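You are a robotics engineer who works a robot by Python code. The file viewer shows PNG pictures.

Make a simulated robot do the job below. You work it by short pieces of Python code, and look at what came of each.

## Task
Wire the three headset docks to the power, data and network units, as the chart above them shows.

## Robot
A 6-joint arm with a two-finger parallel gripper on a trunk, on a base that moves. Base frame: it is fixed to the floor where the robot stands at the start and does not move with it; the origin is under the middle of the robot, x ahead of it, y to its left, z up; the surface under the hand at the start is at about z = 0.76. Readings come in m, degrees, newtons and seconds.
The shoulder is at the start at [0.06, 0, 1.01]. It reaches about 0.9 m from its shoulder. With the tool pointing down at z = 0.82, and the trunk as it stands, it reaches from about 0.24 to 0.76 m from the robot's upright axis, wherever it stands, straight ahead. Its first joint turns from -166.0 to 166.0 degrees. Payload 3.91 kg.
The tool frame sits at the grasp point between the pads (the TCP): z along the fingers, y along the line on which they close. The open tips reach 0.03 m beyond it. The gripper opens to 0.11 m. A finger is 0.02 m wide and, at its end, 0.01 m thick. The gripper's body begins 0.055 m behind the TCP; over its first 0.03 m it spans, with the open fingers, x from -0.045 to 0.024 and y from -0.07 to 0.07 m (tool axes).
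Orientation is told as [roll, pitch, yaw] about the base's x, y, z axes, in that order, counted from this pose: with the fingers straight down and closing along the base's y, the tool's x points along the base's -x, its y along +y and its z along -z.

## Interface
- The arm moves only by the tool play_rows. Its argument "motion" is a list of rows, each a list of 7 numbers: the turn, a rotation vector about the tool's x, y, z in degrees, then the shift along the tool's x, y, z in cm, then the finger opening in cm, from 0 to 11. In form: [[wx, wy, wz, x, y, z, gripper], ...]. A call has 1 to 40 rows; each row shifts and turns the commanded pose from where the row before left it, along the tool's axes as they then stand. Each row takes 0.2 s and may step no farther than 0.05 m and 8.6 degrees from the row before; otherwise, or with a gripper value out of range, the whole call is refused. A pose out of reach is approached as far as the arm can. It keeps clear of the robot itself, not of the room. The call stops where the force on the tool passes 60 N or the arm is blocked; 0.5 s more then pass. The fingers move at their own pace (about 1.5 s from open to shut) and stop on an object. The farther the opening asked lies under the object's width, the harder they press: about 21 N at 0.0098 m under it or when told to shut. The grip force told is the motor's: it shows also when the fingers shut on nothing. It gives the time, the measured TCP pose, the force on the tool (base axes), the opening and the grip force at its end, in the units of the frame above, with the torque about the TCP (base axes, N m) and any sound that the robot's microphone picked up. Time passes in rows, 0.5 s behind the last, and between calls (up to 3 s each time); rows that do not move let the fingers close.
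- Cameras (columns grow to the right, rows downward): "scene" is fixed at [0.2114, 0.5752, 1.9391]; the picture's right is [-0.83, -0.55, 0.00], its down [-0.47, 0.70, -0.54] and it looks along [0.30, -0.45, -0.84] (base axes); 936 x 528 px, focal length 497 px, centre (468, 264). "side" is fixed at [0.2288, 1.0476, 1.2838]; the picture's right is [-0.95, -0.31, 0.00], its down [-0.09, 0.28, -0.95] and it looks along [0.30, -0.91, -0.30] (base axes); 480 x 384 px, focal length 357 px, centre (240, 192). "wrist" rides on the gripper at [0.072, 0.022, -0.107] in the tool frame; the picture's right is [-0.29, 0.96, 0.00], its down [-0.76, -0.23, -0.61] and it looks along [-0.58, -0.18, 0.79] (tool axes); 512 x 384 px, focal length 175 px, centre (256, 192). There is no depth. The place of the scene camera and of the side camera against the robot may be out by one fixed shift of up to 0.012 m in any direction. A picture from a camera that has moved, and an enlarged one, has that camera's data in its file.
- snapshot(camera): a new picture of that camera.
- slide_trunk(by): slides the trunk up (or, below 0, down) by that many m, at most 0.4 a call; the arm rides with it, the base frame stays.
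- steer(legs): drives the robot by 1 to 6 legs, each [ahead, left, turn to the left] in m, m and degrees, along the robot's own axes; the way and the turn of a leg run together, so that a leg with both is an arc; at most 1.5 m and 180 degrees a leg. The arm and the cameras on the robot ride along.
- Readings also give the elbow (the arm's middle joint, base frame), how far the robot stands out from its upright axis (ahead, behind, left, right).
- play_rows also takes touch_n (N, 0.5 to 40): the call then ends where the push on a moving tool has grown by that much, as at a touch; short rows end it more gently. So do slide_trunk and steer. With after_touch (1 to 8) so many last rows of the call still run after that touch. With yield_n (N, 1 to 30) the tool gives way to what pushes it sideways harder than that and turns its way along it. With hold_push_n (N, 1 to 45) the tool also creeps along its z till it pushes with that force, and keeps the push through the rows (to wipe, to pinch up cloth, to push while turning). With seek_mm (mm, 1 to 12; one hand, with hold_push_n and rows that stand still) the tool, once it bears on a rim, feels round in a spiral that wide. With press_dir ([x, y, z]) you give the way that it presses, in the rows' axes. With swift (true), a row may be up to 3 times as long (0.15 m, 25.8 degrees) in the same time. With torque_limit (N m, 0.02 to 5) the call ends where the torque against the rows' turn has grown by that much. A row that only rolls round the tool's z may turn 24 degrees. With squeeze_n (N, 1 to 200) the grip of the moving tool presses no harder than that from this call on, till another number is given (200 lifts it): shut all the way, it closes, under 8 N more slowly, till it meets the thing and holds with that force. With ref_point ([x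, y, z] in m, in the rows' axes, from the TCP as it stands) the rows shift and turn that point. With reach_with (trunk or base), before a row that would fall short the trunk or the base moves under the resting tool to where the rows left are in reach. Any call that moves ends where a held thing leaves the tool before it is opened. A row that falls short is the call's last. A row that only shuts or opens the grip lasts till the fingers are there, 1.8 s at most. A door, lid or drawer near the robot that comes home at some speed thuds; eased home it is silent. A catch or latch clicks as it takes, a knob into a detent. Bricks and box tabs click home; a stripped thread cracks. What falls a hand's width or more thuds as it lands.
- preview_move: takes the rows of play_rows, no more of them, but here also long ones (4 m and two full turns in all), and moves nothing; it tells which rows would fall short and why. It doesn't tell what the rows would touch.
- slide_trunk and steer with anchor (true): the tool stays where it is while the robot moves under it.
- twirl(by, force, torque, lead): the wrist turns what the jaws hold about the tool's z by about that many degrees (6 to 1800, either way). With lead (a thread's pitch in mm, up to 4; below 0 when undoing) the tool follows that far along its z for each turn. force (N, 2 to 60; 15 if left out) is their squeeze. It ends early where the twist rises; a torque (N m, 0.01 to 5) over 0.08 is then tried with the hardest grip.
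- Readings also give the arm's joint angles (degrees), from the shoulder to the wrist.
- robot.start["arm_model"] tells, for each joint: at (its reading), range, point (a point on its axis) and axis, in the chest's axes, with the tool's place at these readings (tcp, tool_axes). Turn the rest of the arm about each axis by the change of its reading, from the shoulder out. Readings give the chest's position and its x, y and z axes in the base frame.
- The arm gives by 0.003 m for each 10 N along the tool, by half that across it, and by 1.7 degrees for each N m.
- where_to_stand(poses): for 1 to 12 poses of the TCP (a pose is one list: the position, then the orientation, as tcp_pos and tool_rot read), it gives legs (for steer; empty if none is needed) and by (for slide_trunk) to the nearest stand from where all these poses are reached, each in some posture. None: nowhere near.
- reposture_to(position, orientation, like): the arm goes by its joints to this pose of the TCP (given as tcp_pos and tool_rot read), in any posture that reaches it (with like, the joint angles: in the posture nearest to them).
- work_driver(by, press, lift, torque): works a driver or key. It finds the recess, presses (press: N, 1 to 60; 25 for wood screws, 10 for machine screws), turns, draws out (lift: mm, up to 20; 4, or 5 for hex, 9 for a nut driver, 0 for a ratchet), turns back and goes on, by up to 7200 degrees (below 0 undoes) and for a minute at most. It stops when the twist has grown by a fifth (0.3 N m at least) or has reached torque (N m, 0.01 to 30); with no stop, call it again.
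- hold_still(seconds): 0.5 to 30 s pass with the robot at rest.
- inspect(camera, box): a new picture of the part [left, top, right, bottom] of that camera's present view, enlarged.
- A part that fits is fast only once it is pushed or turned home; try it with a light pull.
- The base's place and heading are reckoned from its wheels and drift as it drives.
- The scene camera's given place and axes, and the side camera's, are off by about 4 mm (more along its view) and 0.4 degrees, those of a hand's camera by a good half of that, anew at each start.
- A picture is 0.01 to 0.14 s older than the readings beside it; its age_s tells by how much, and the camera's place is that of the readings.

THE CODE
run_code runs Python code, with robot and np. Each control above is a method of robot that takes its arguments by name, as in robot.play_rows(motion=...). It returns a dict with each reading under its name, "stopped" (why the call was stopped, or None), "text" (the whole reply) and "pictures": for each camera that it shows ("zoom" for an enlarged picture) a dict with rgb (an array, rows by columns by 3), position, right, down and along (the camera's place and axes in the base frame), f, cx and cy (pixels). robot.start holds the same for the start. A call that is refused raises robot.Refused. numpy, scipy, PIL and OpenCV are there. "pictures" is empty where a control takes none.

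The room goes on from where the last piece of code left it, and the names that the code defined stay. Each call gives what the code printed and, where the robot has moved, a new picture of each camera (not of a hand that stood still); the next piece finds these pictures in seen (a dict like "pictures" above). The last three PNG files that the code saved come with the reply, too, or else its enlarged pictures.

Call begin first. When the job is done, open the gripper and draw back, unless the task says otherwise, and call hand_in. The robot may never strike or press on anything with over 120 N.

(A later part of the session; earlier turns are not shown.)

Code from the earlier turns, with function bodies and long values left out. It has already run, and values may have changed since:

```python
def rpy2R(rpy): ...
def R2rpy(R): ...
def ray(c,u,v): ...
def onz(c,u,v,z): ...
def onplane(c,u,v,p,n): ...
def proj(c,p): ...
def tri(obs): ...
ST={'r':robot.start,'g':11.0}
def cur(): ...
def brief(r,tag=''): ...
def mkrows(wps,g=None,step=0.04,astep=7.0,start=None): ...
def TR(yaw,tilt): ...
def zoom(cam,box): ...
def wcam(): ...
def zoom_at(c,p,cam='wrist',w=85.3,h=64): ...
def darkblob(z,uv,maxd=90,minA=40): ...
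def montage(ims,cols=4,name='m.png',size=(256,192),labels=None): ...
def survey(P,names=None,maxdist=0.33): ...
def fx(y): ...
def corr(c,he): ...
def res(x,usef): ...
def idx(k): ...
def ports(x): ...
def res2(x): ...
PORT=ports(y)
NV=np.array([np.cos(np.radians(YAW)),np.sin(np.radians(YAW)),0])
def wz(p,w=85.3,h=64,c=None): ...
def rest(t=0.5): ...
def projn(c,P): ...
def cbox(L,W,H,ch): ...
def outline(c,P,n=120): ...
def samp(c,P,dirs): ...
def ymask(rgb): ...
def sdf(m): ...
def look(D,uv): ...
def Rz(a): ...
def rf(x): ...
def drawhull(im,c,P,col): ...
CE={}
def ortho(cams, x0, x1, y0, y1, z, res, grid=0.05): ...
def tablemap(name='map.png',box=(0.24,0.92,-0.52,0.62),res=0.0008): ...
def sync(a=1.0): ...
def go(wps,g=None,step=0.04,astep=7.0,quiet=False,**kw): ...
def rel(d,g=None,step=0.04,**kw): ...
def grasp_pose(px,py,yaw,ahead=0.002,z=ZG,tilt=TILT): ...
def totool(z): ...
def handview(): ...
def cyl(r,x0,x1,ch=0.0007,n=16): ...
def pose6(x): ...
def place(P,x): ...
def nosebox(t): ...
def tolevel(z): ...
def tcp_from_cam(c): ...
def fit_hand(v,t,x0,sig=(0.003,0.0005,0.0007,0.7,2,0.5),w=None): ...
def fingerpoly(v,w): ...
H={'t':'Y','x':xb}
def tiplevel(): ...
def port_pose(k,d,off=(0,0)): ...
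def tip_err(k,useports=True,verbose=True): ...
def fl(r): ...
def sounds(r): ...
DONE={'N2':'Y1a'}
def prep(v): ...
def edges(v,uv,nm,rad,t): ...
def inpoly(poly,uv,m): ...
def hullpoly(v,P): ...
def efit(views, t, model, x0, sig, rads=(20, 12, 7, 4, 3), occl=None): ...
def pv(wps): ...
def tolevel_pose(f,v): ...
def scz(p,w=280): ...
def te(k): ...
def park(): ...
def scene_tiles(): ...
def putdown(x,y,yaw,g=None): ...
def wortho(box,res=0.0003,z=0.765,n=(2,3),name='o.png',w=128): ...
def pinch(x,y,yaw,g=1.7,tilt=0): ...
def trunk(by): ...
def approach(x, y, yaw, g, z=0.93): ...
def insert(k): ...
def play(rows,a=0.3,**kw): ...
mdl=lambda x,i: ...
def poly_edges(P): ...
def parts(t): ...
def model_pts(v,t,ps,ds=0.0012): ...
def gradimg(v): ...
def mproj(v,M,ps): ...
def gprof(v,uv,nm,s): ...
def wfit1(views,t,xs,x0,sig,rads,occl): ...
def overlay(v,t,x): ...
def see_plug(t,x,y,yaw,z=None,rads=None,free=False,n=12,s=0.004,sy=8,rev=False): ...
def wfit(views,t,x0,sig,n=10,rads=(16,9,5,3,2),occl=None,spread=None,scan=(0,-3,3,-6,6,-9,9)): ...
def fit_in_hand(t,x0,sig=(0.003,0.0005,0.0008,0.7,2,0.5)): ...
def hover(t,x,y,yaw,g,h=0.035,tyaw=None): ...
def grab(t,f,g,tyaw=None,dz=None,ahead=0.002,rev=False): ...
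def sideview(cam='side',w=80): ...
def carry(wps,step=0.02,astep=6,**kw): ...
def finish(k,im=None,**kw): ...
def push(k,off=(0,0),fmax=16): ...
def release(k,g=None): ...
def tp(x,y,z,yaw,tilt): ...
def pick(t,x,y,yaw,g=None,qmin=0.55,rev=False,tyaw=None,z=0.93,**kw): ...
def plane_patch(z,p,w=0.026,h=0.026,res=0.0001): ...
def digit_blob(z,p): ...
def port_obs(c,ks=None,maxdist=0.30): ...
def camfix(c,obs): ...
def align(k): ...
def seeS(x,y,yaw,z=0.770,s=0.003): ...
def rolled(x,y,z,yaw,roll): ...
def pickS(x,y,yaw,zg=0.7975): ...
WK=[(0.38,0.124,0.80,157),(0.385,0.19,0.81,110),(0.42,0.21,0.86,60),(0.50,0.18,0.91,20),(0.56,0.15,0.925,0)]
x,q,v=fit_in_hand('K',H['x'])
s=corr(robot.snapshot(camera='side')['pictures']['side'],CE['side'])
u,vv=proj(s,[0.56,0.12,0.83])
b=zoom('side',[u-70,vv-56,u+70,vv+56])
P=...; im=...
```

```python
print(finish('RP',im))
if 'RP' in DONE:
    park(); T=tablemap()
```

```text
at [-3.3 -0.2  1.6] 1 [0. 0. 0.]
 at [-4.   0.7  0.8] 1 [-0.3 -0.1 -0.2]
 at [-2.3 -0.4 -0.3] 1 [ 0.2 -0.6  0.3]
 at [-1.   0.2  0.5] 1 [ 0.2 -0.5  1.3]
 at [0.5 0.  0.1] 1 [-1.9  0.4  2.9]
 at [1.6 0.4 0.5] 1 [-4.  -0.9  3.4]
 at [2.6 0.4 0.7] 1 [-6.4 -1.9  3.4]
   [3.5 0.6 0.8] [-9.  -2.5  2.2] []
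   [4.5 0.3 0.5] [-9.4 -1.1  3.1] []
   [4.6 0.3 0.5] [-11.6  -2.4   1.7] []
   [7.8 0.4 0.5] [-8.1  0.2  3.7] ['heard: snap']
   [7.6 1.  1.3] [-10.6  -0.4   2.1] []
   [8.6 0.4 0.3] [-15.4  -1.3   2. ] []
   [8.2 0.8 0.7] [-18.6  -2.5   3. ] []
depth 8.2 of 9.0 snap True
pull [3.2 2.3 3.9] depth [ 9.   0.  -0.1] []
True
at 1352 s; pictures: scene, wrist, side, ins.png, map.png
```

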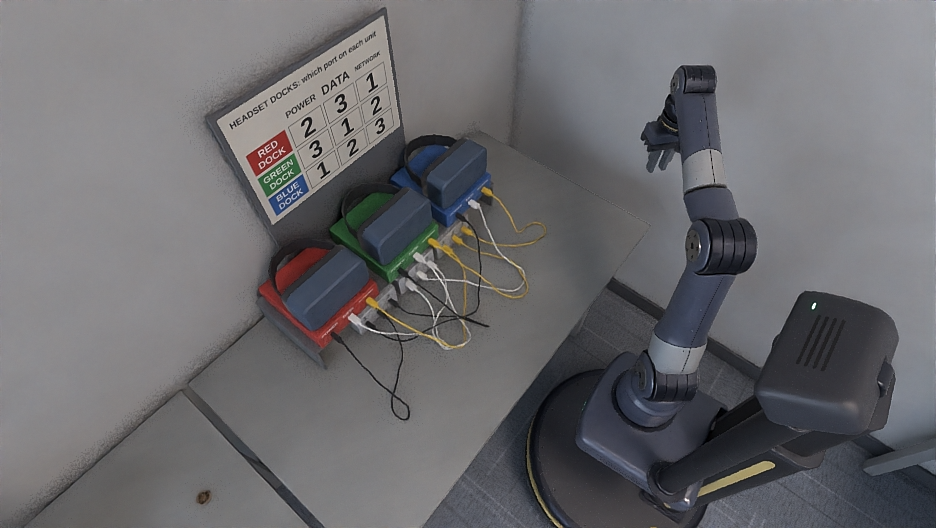

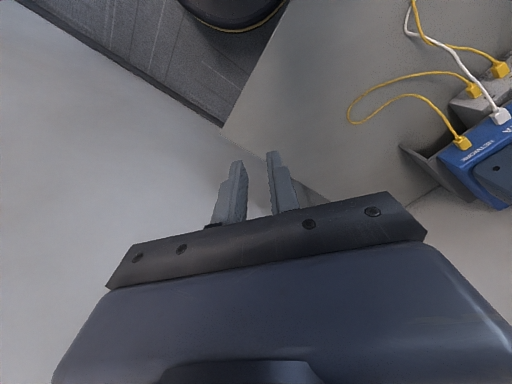

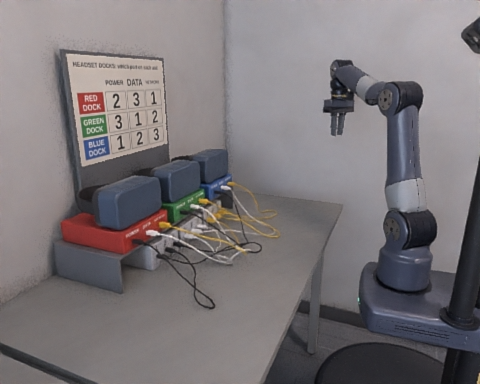

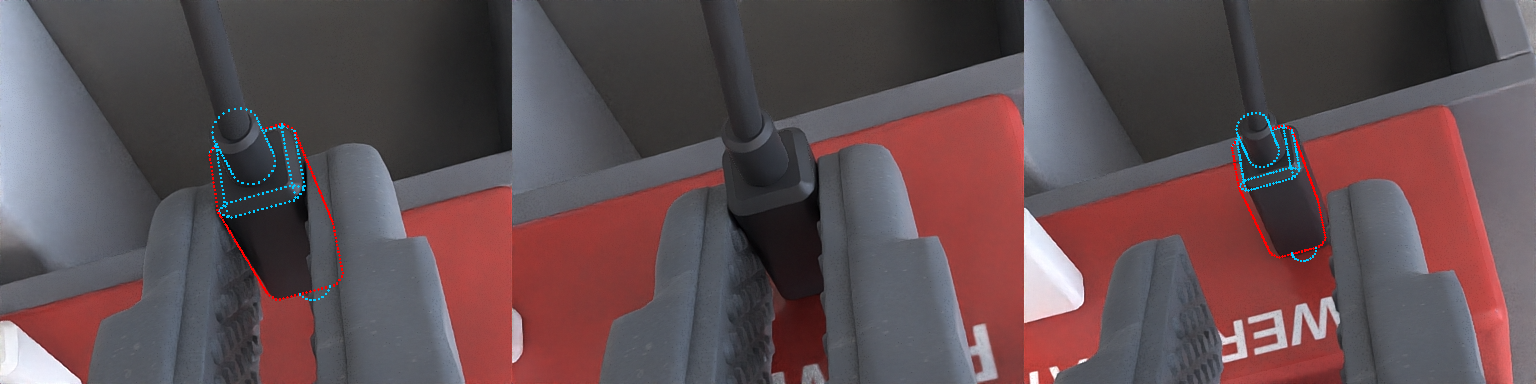

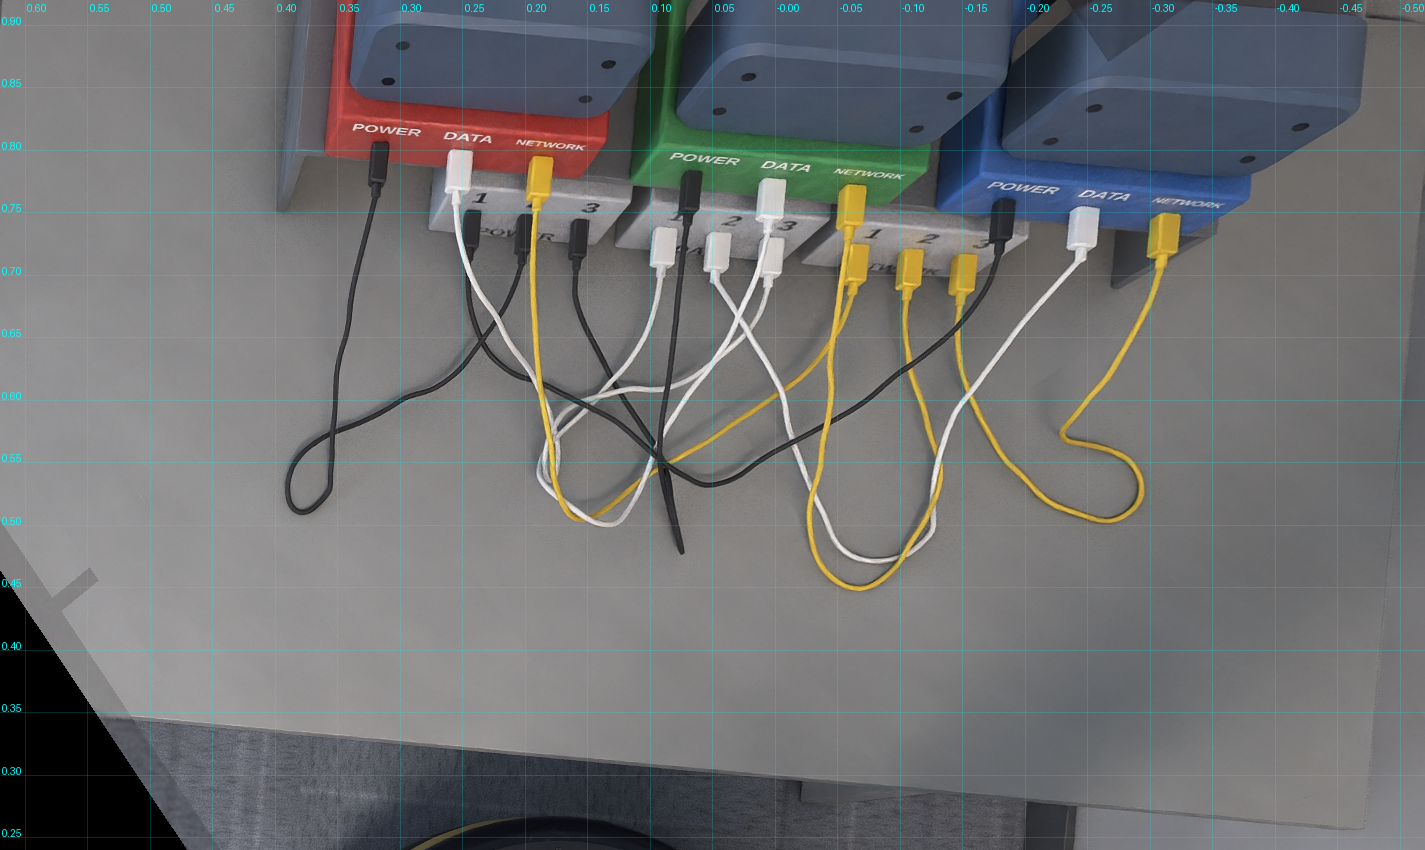

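```python
rest(5)
ks=['RP','RD','RN','GP','GD','GN','BP','BD','BN','P1','P2','P3','D1','D2','D3','N1','N2','N3']
typ=lambda k:{'P':'K','D':'W','N':'Y'}[k[1] if k[1] in 'PDN' else k[0]]
ims=[]
s=corr(robot.snapshot(camera='side')['pictures']['side'],CE['side'])
for grp in (ks[0:3],ks[3:6],ks[6:9],ks[9:12],ks[12:15],ks[15:18]):
    v=scz(PORT[grp[1]]-0.012*NV,w=100)
    ims.append(v['rgb'])
montage(ims,cols=3,size=(624,352),name='chk.png')
a=zoom('scene',[190,0,420,230])['rgb']
now=robot.snapshot(camera='scene')['pictures']['scene']['rgb']; st=robot.start['pictures']['scene']['rgb']
box=(slice(110,440),slice(240,640))
montage([a,st[box],now[box]],cols=3,size=(600,495),name='cmp.png')
u,v=proj(s,[0.60,0.12,0.81]); b=zoom('side',[u-60,v-48,u+60,v+48])
c=scz([0.58,0.13,0.79],w=150)
montage([b['rgb'],c['rgb']],cols=2,size=(860,600),name='trace.png')
```

```text
at 1357 s; pictures: scene, wrist, side, chk.png, cmp.png, trace.png
```

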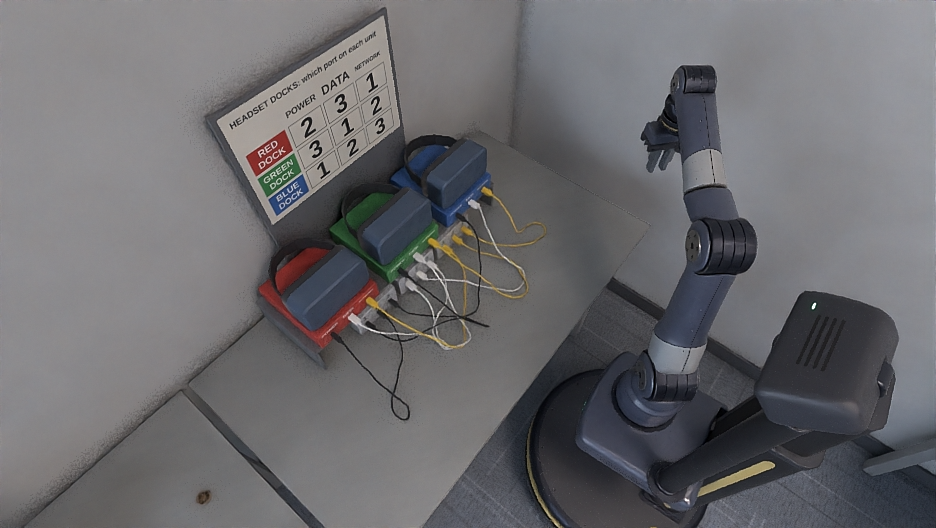

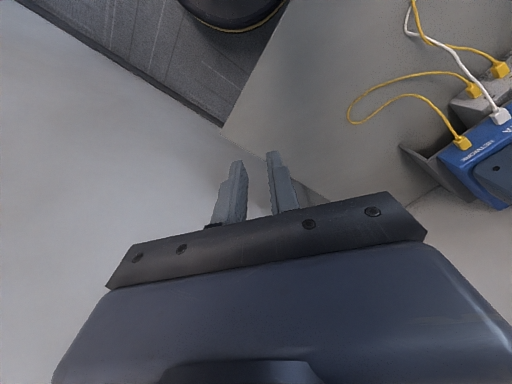

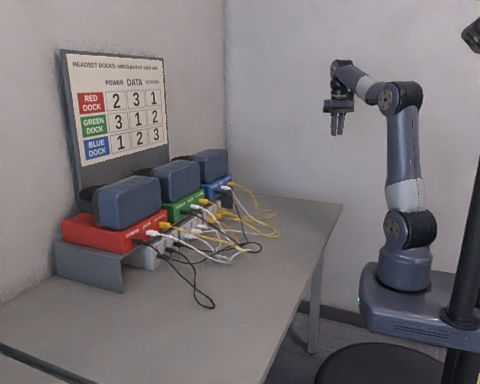

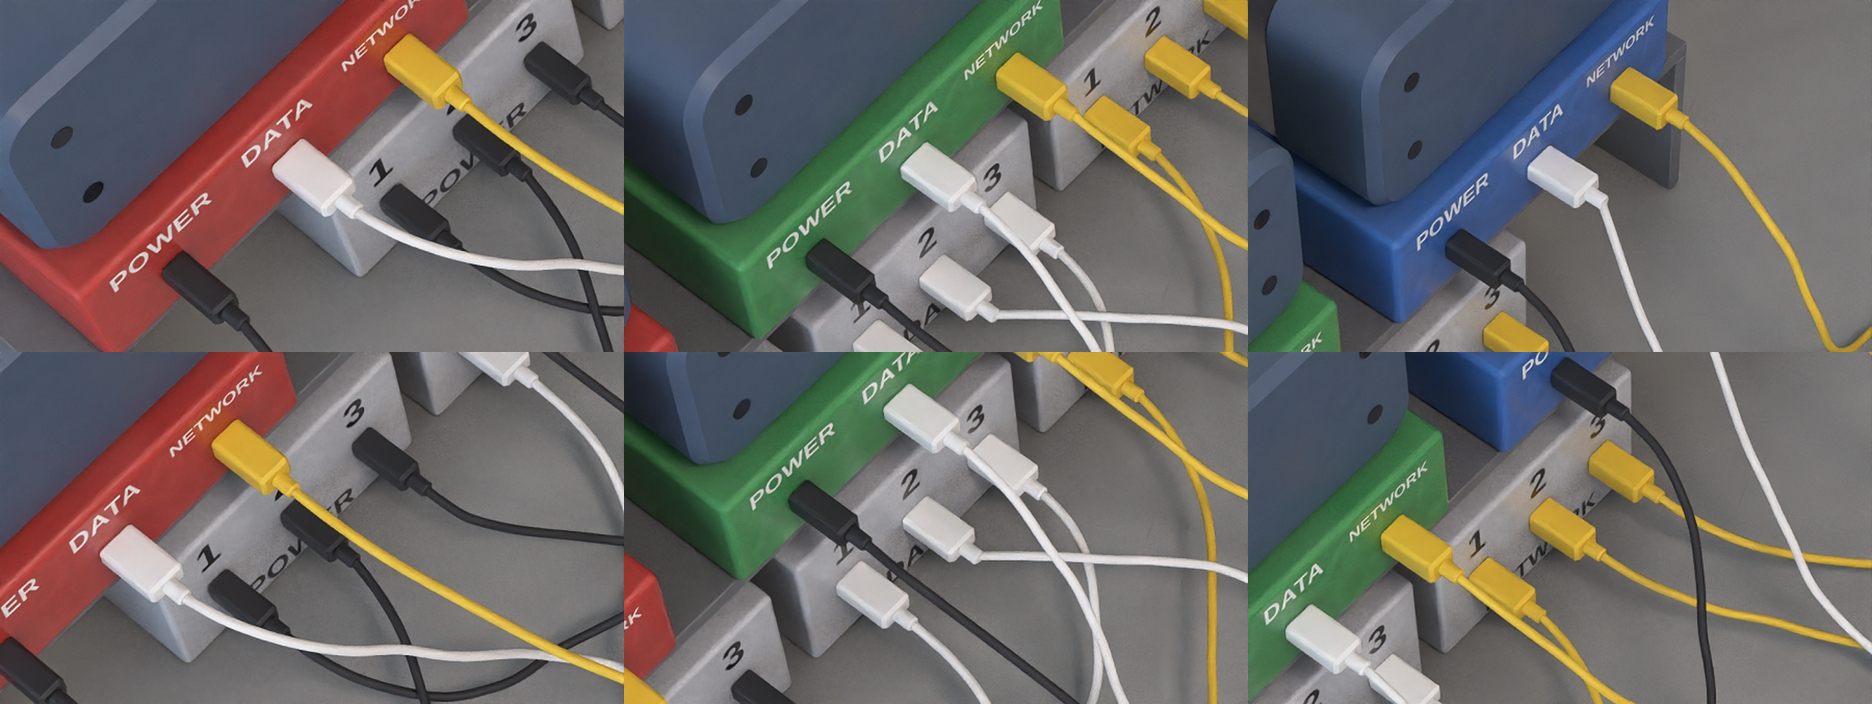

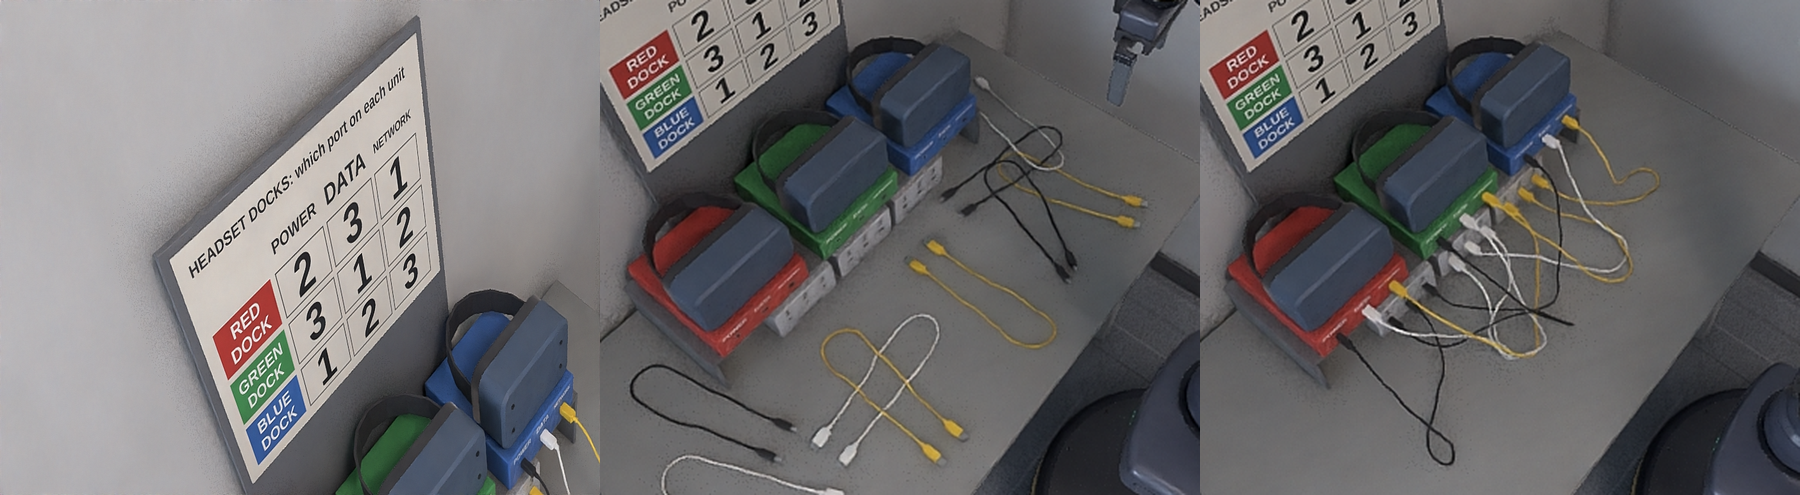

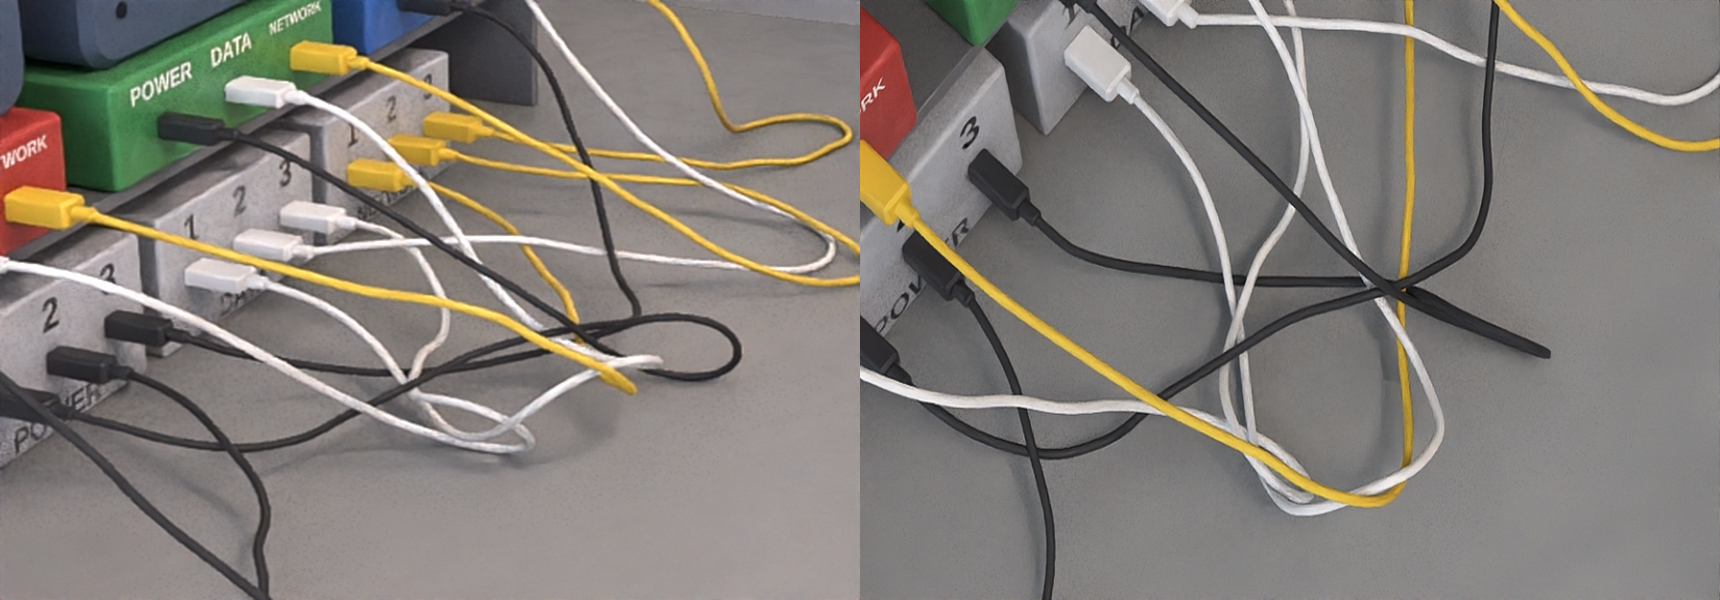

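```python
r=play([[0,0,0,0,0,0,10.5]]); r=rest(3); brief(r); print(len(DONE),sorted(DONE))
```

```text
t 1360.9 p [0.2997, -0.359, 1.1009] rot [0.2, 0.2, -45.1] F [-0.5, -0.3, 0.1] w 0.1044 gf 0.0 stop None
18 ['BD', 'BN', 'BP', 'D1', 'D2', 'D3', 'GD', 'GN', 'GP', 'N1', 'N2', 'N3', 'P1', 'P2', 'P3', 'RD', 'RN', 'RP']
at 1361 s; pictures: scene, wrist, side
```

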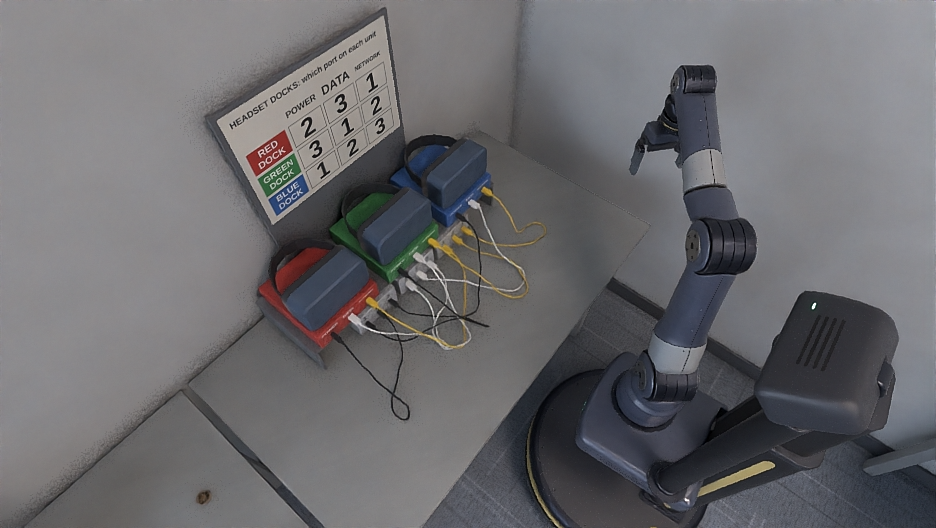

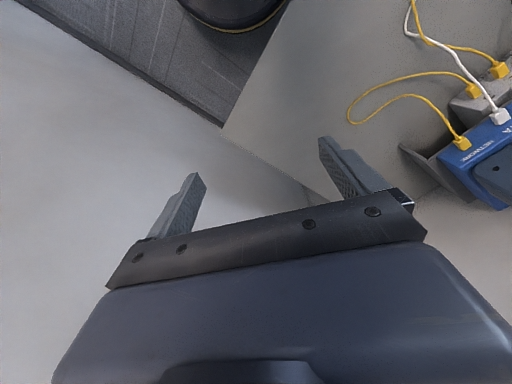

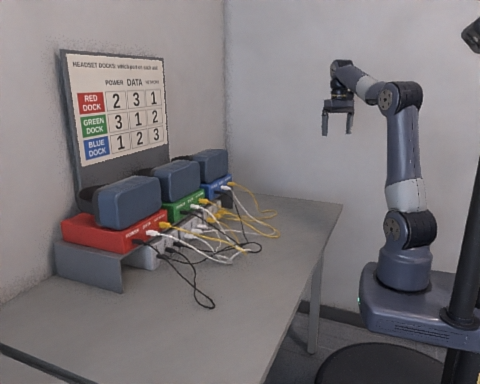

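Request:
hand_in()

```text
Handed in.
```

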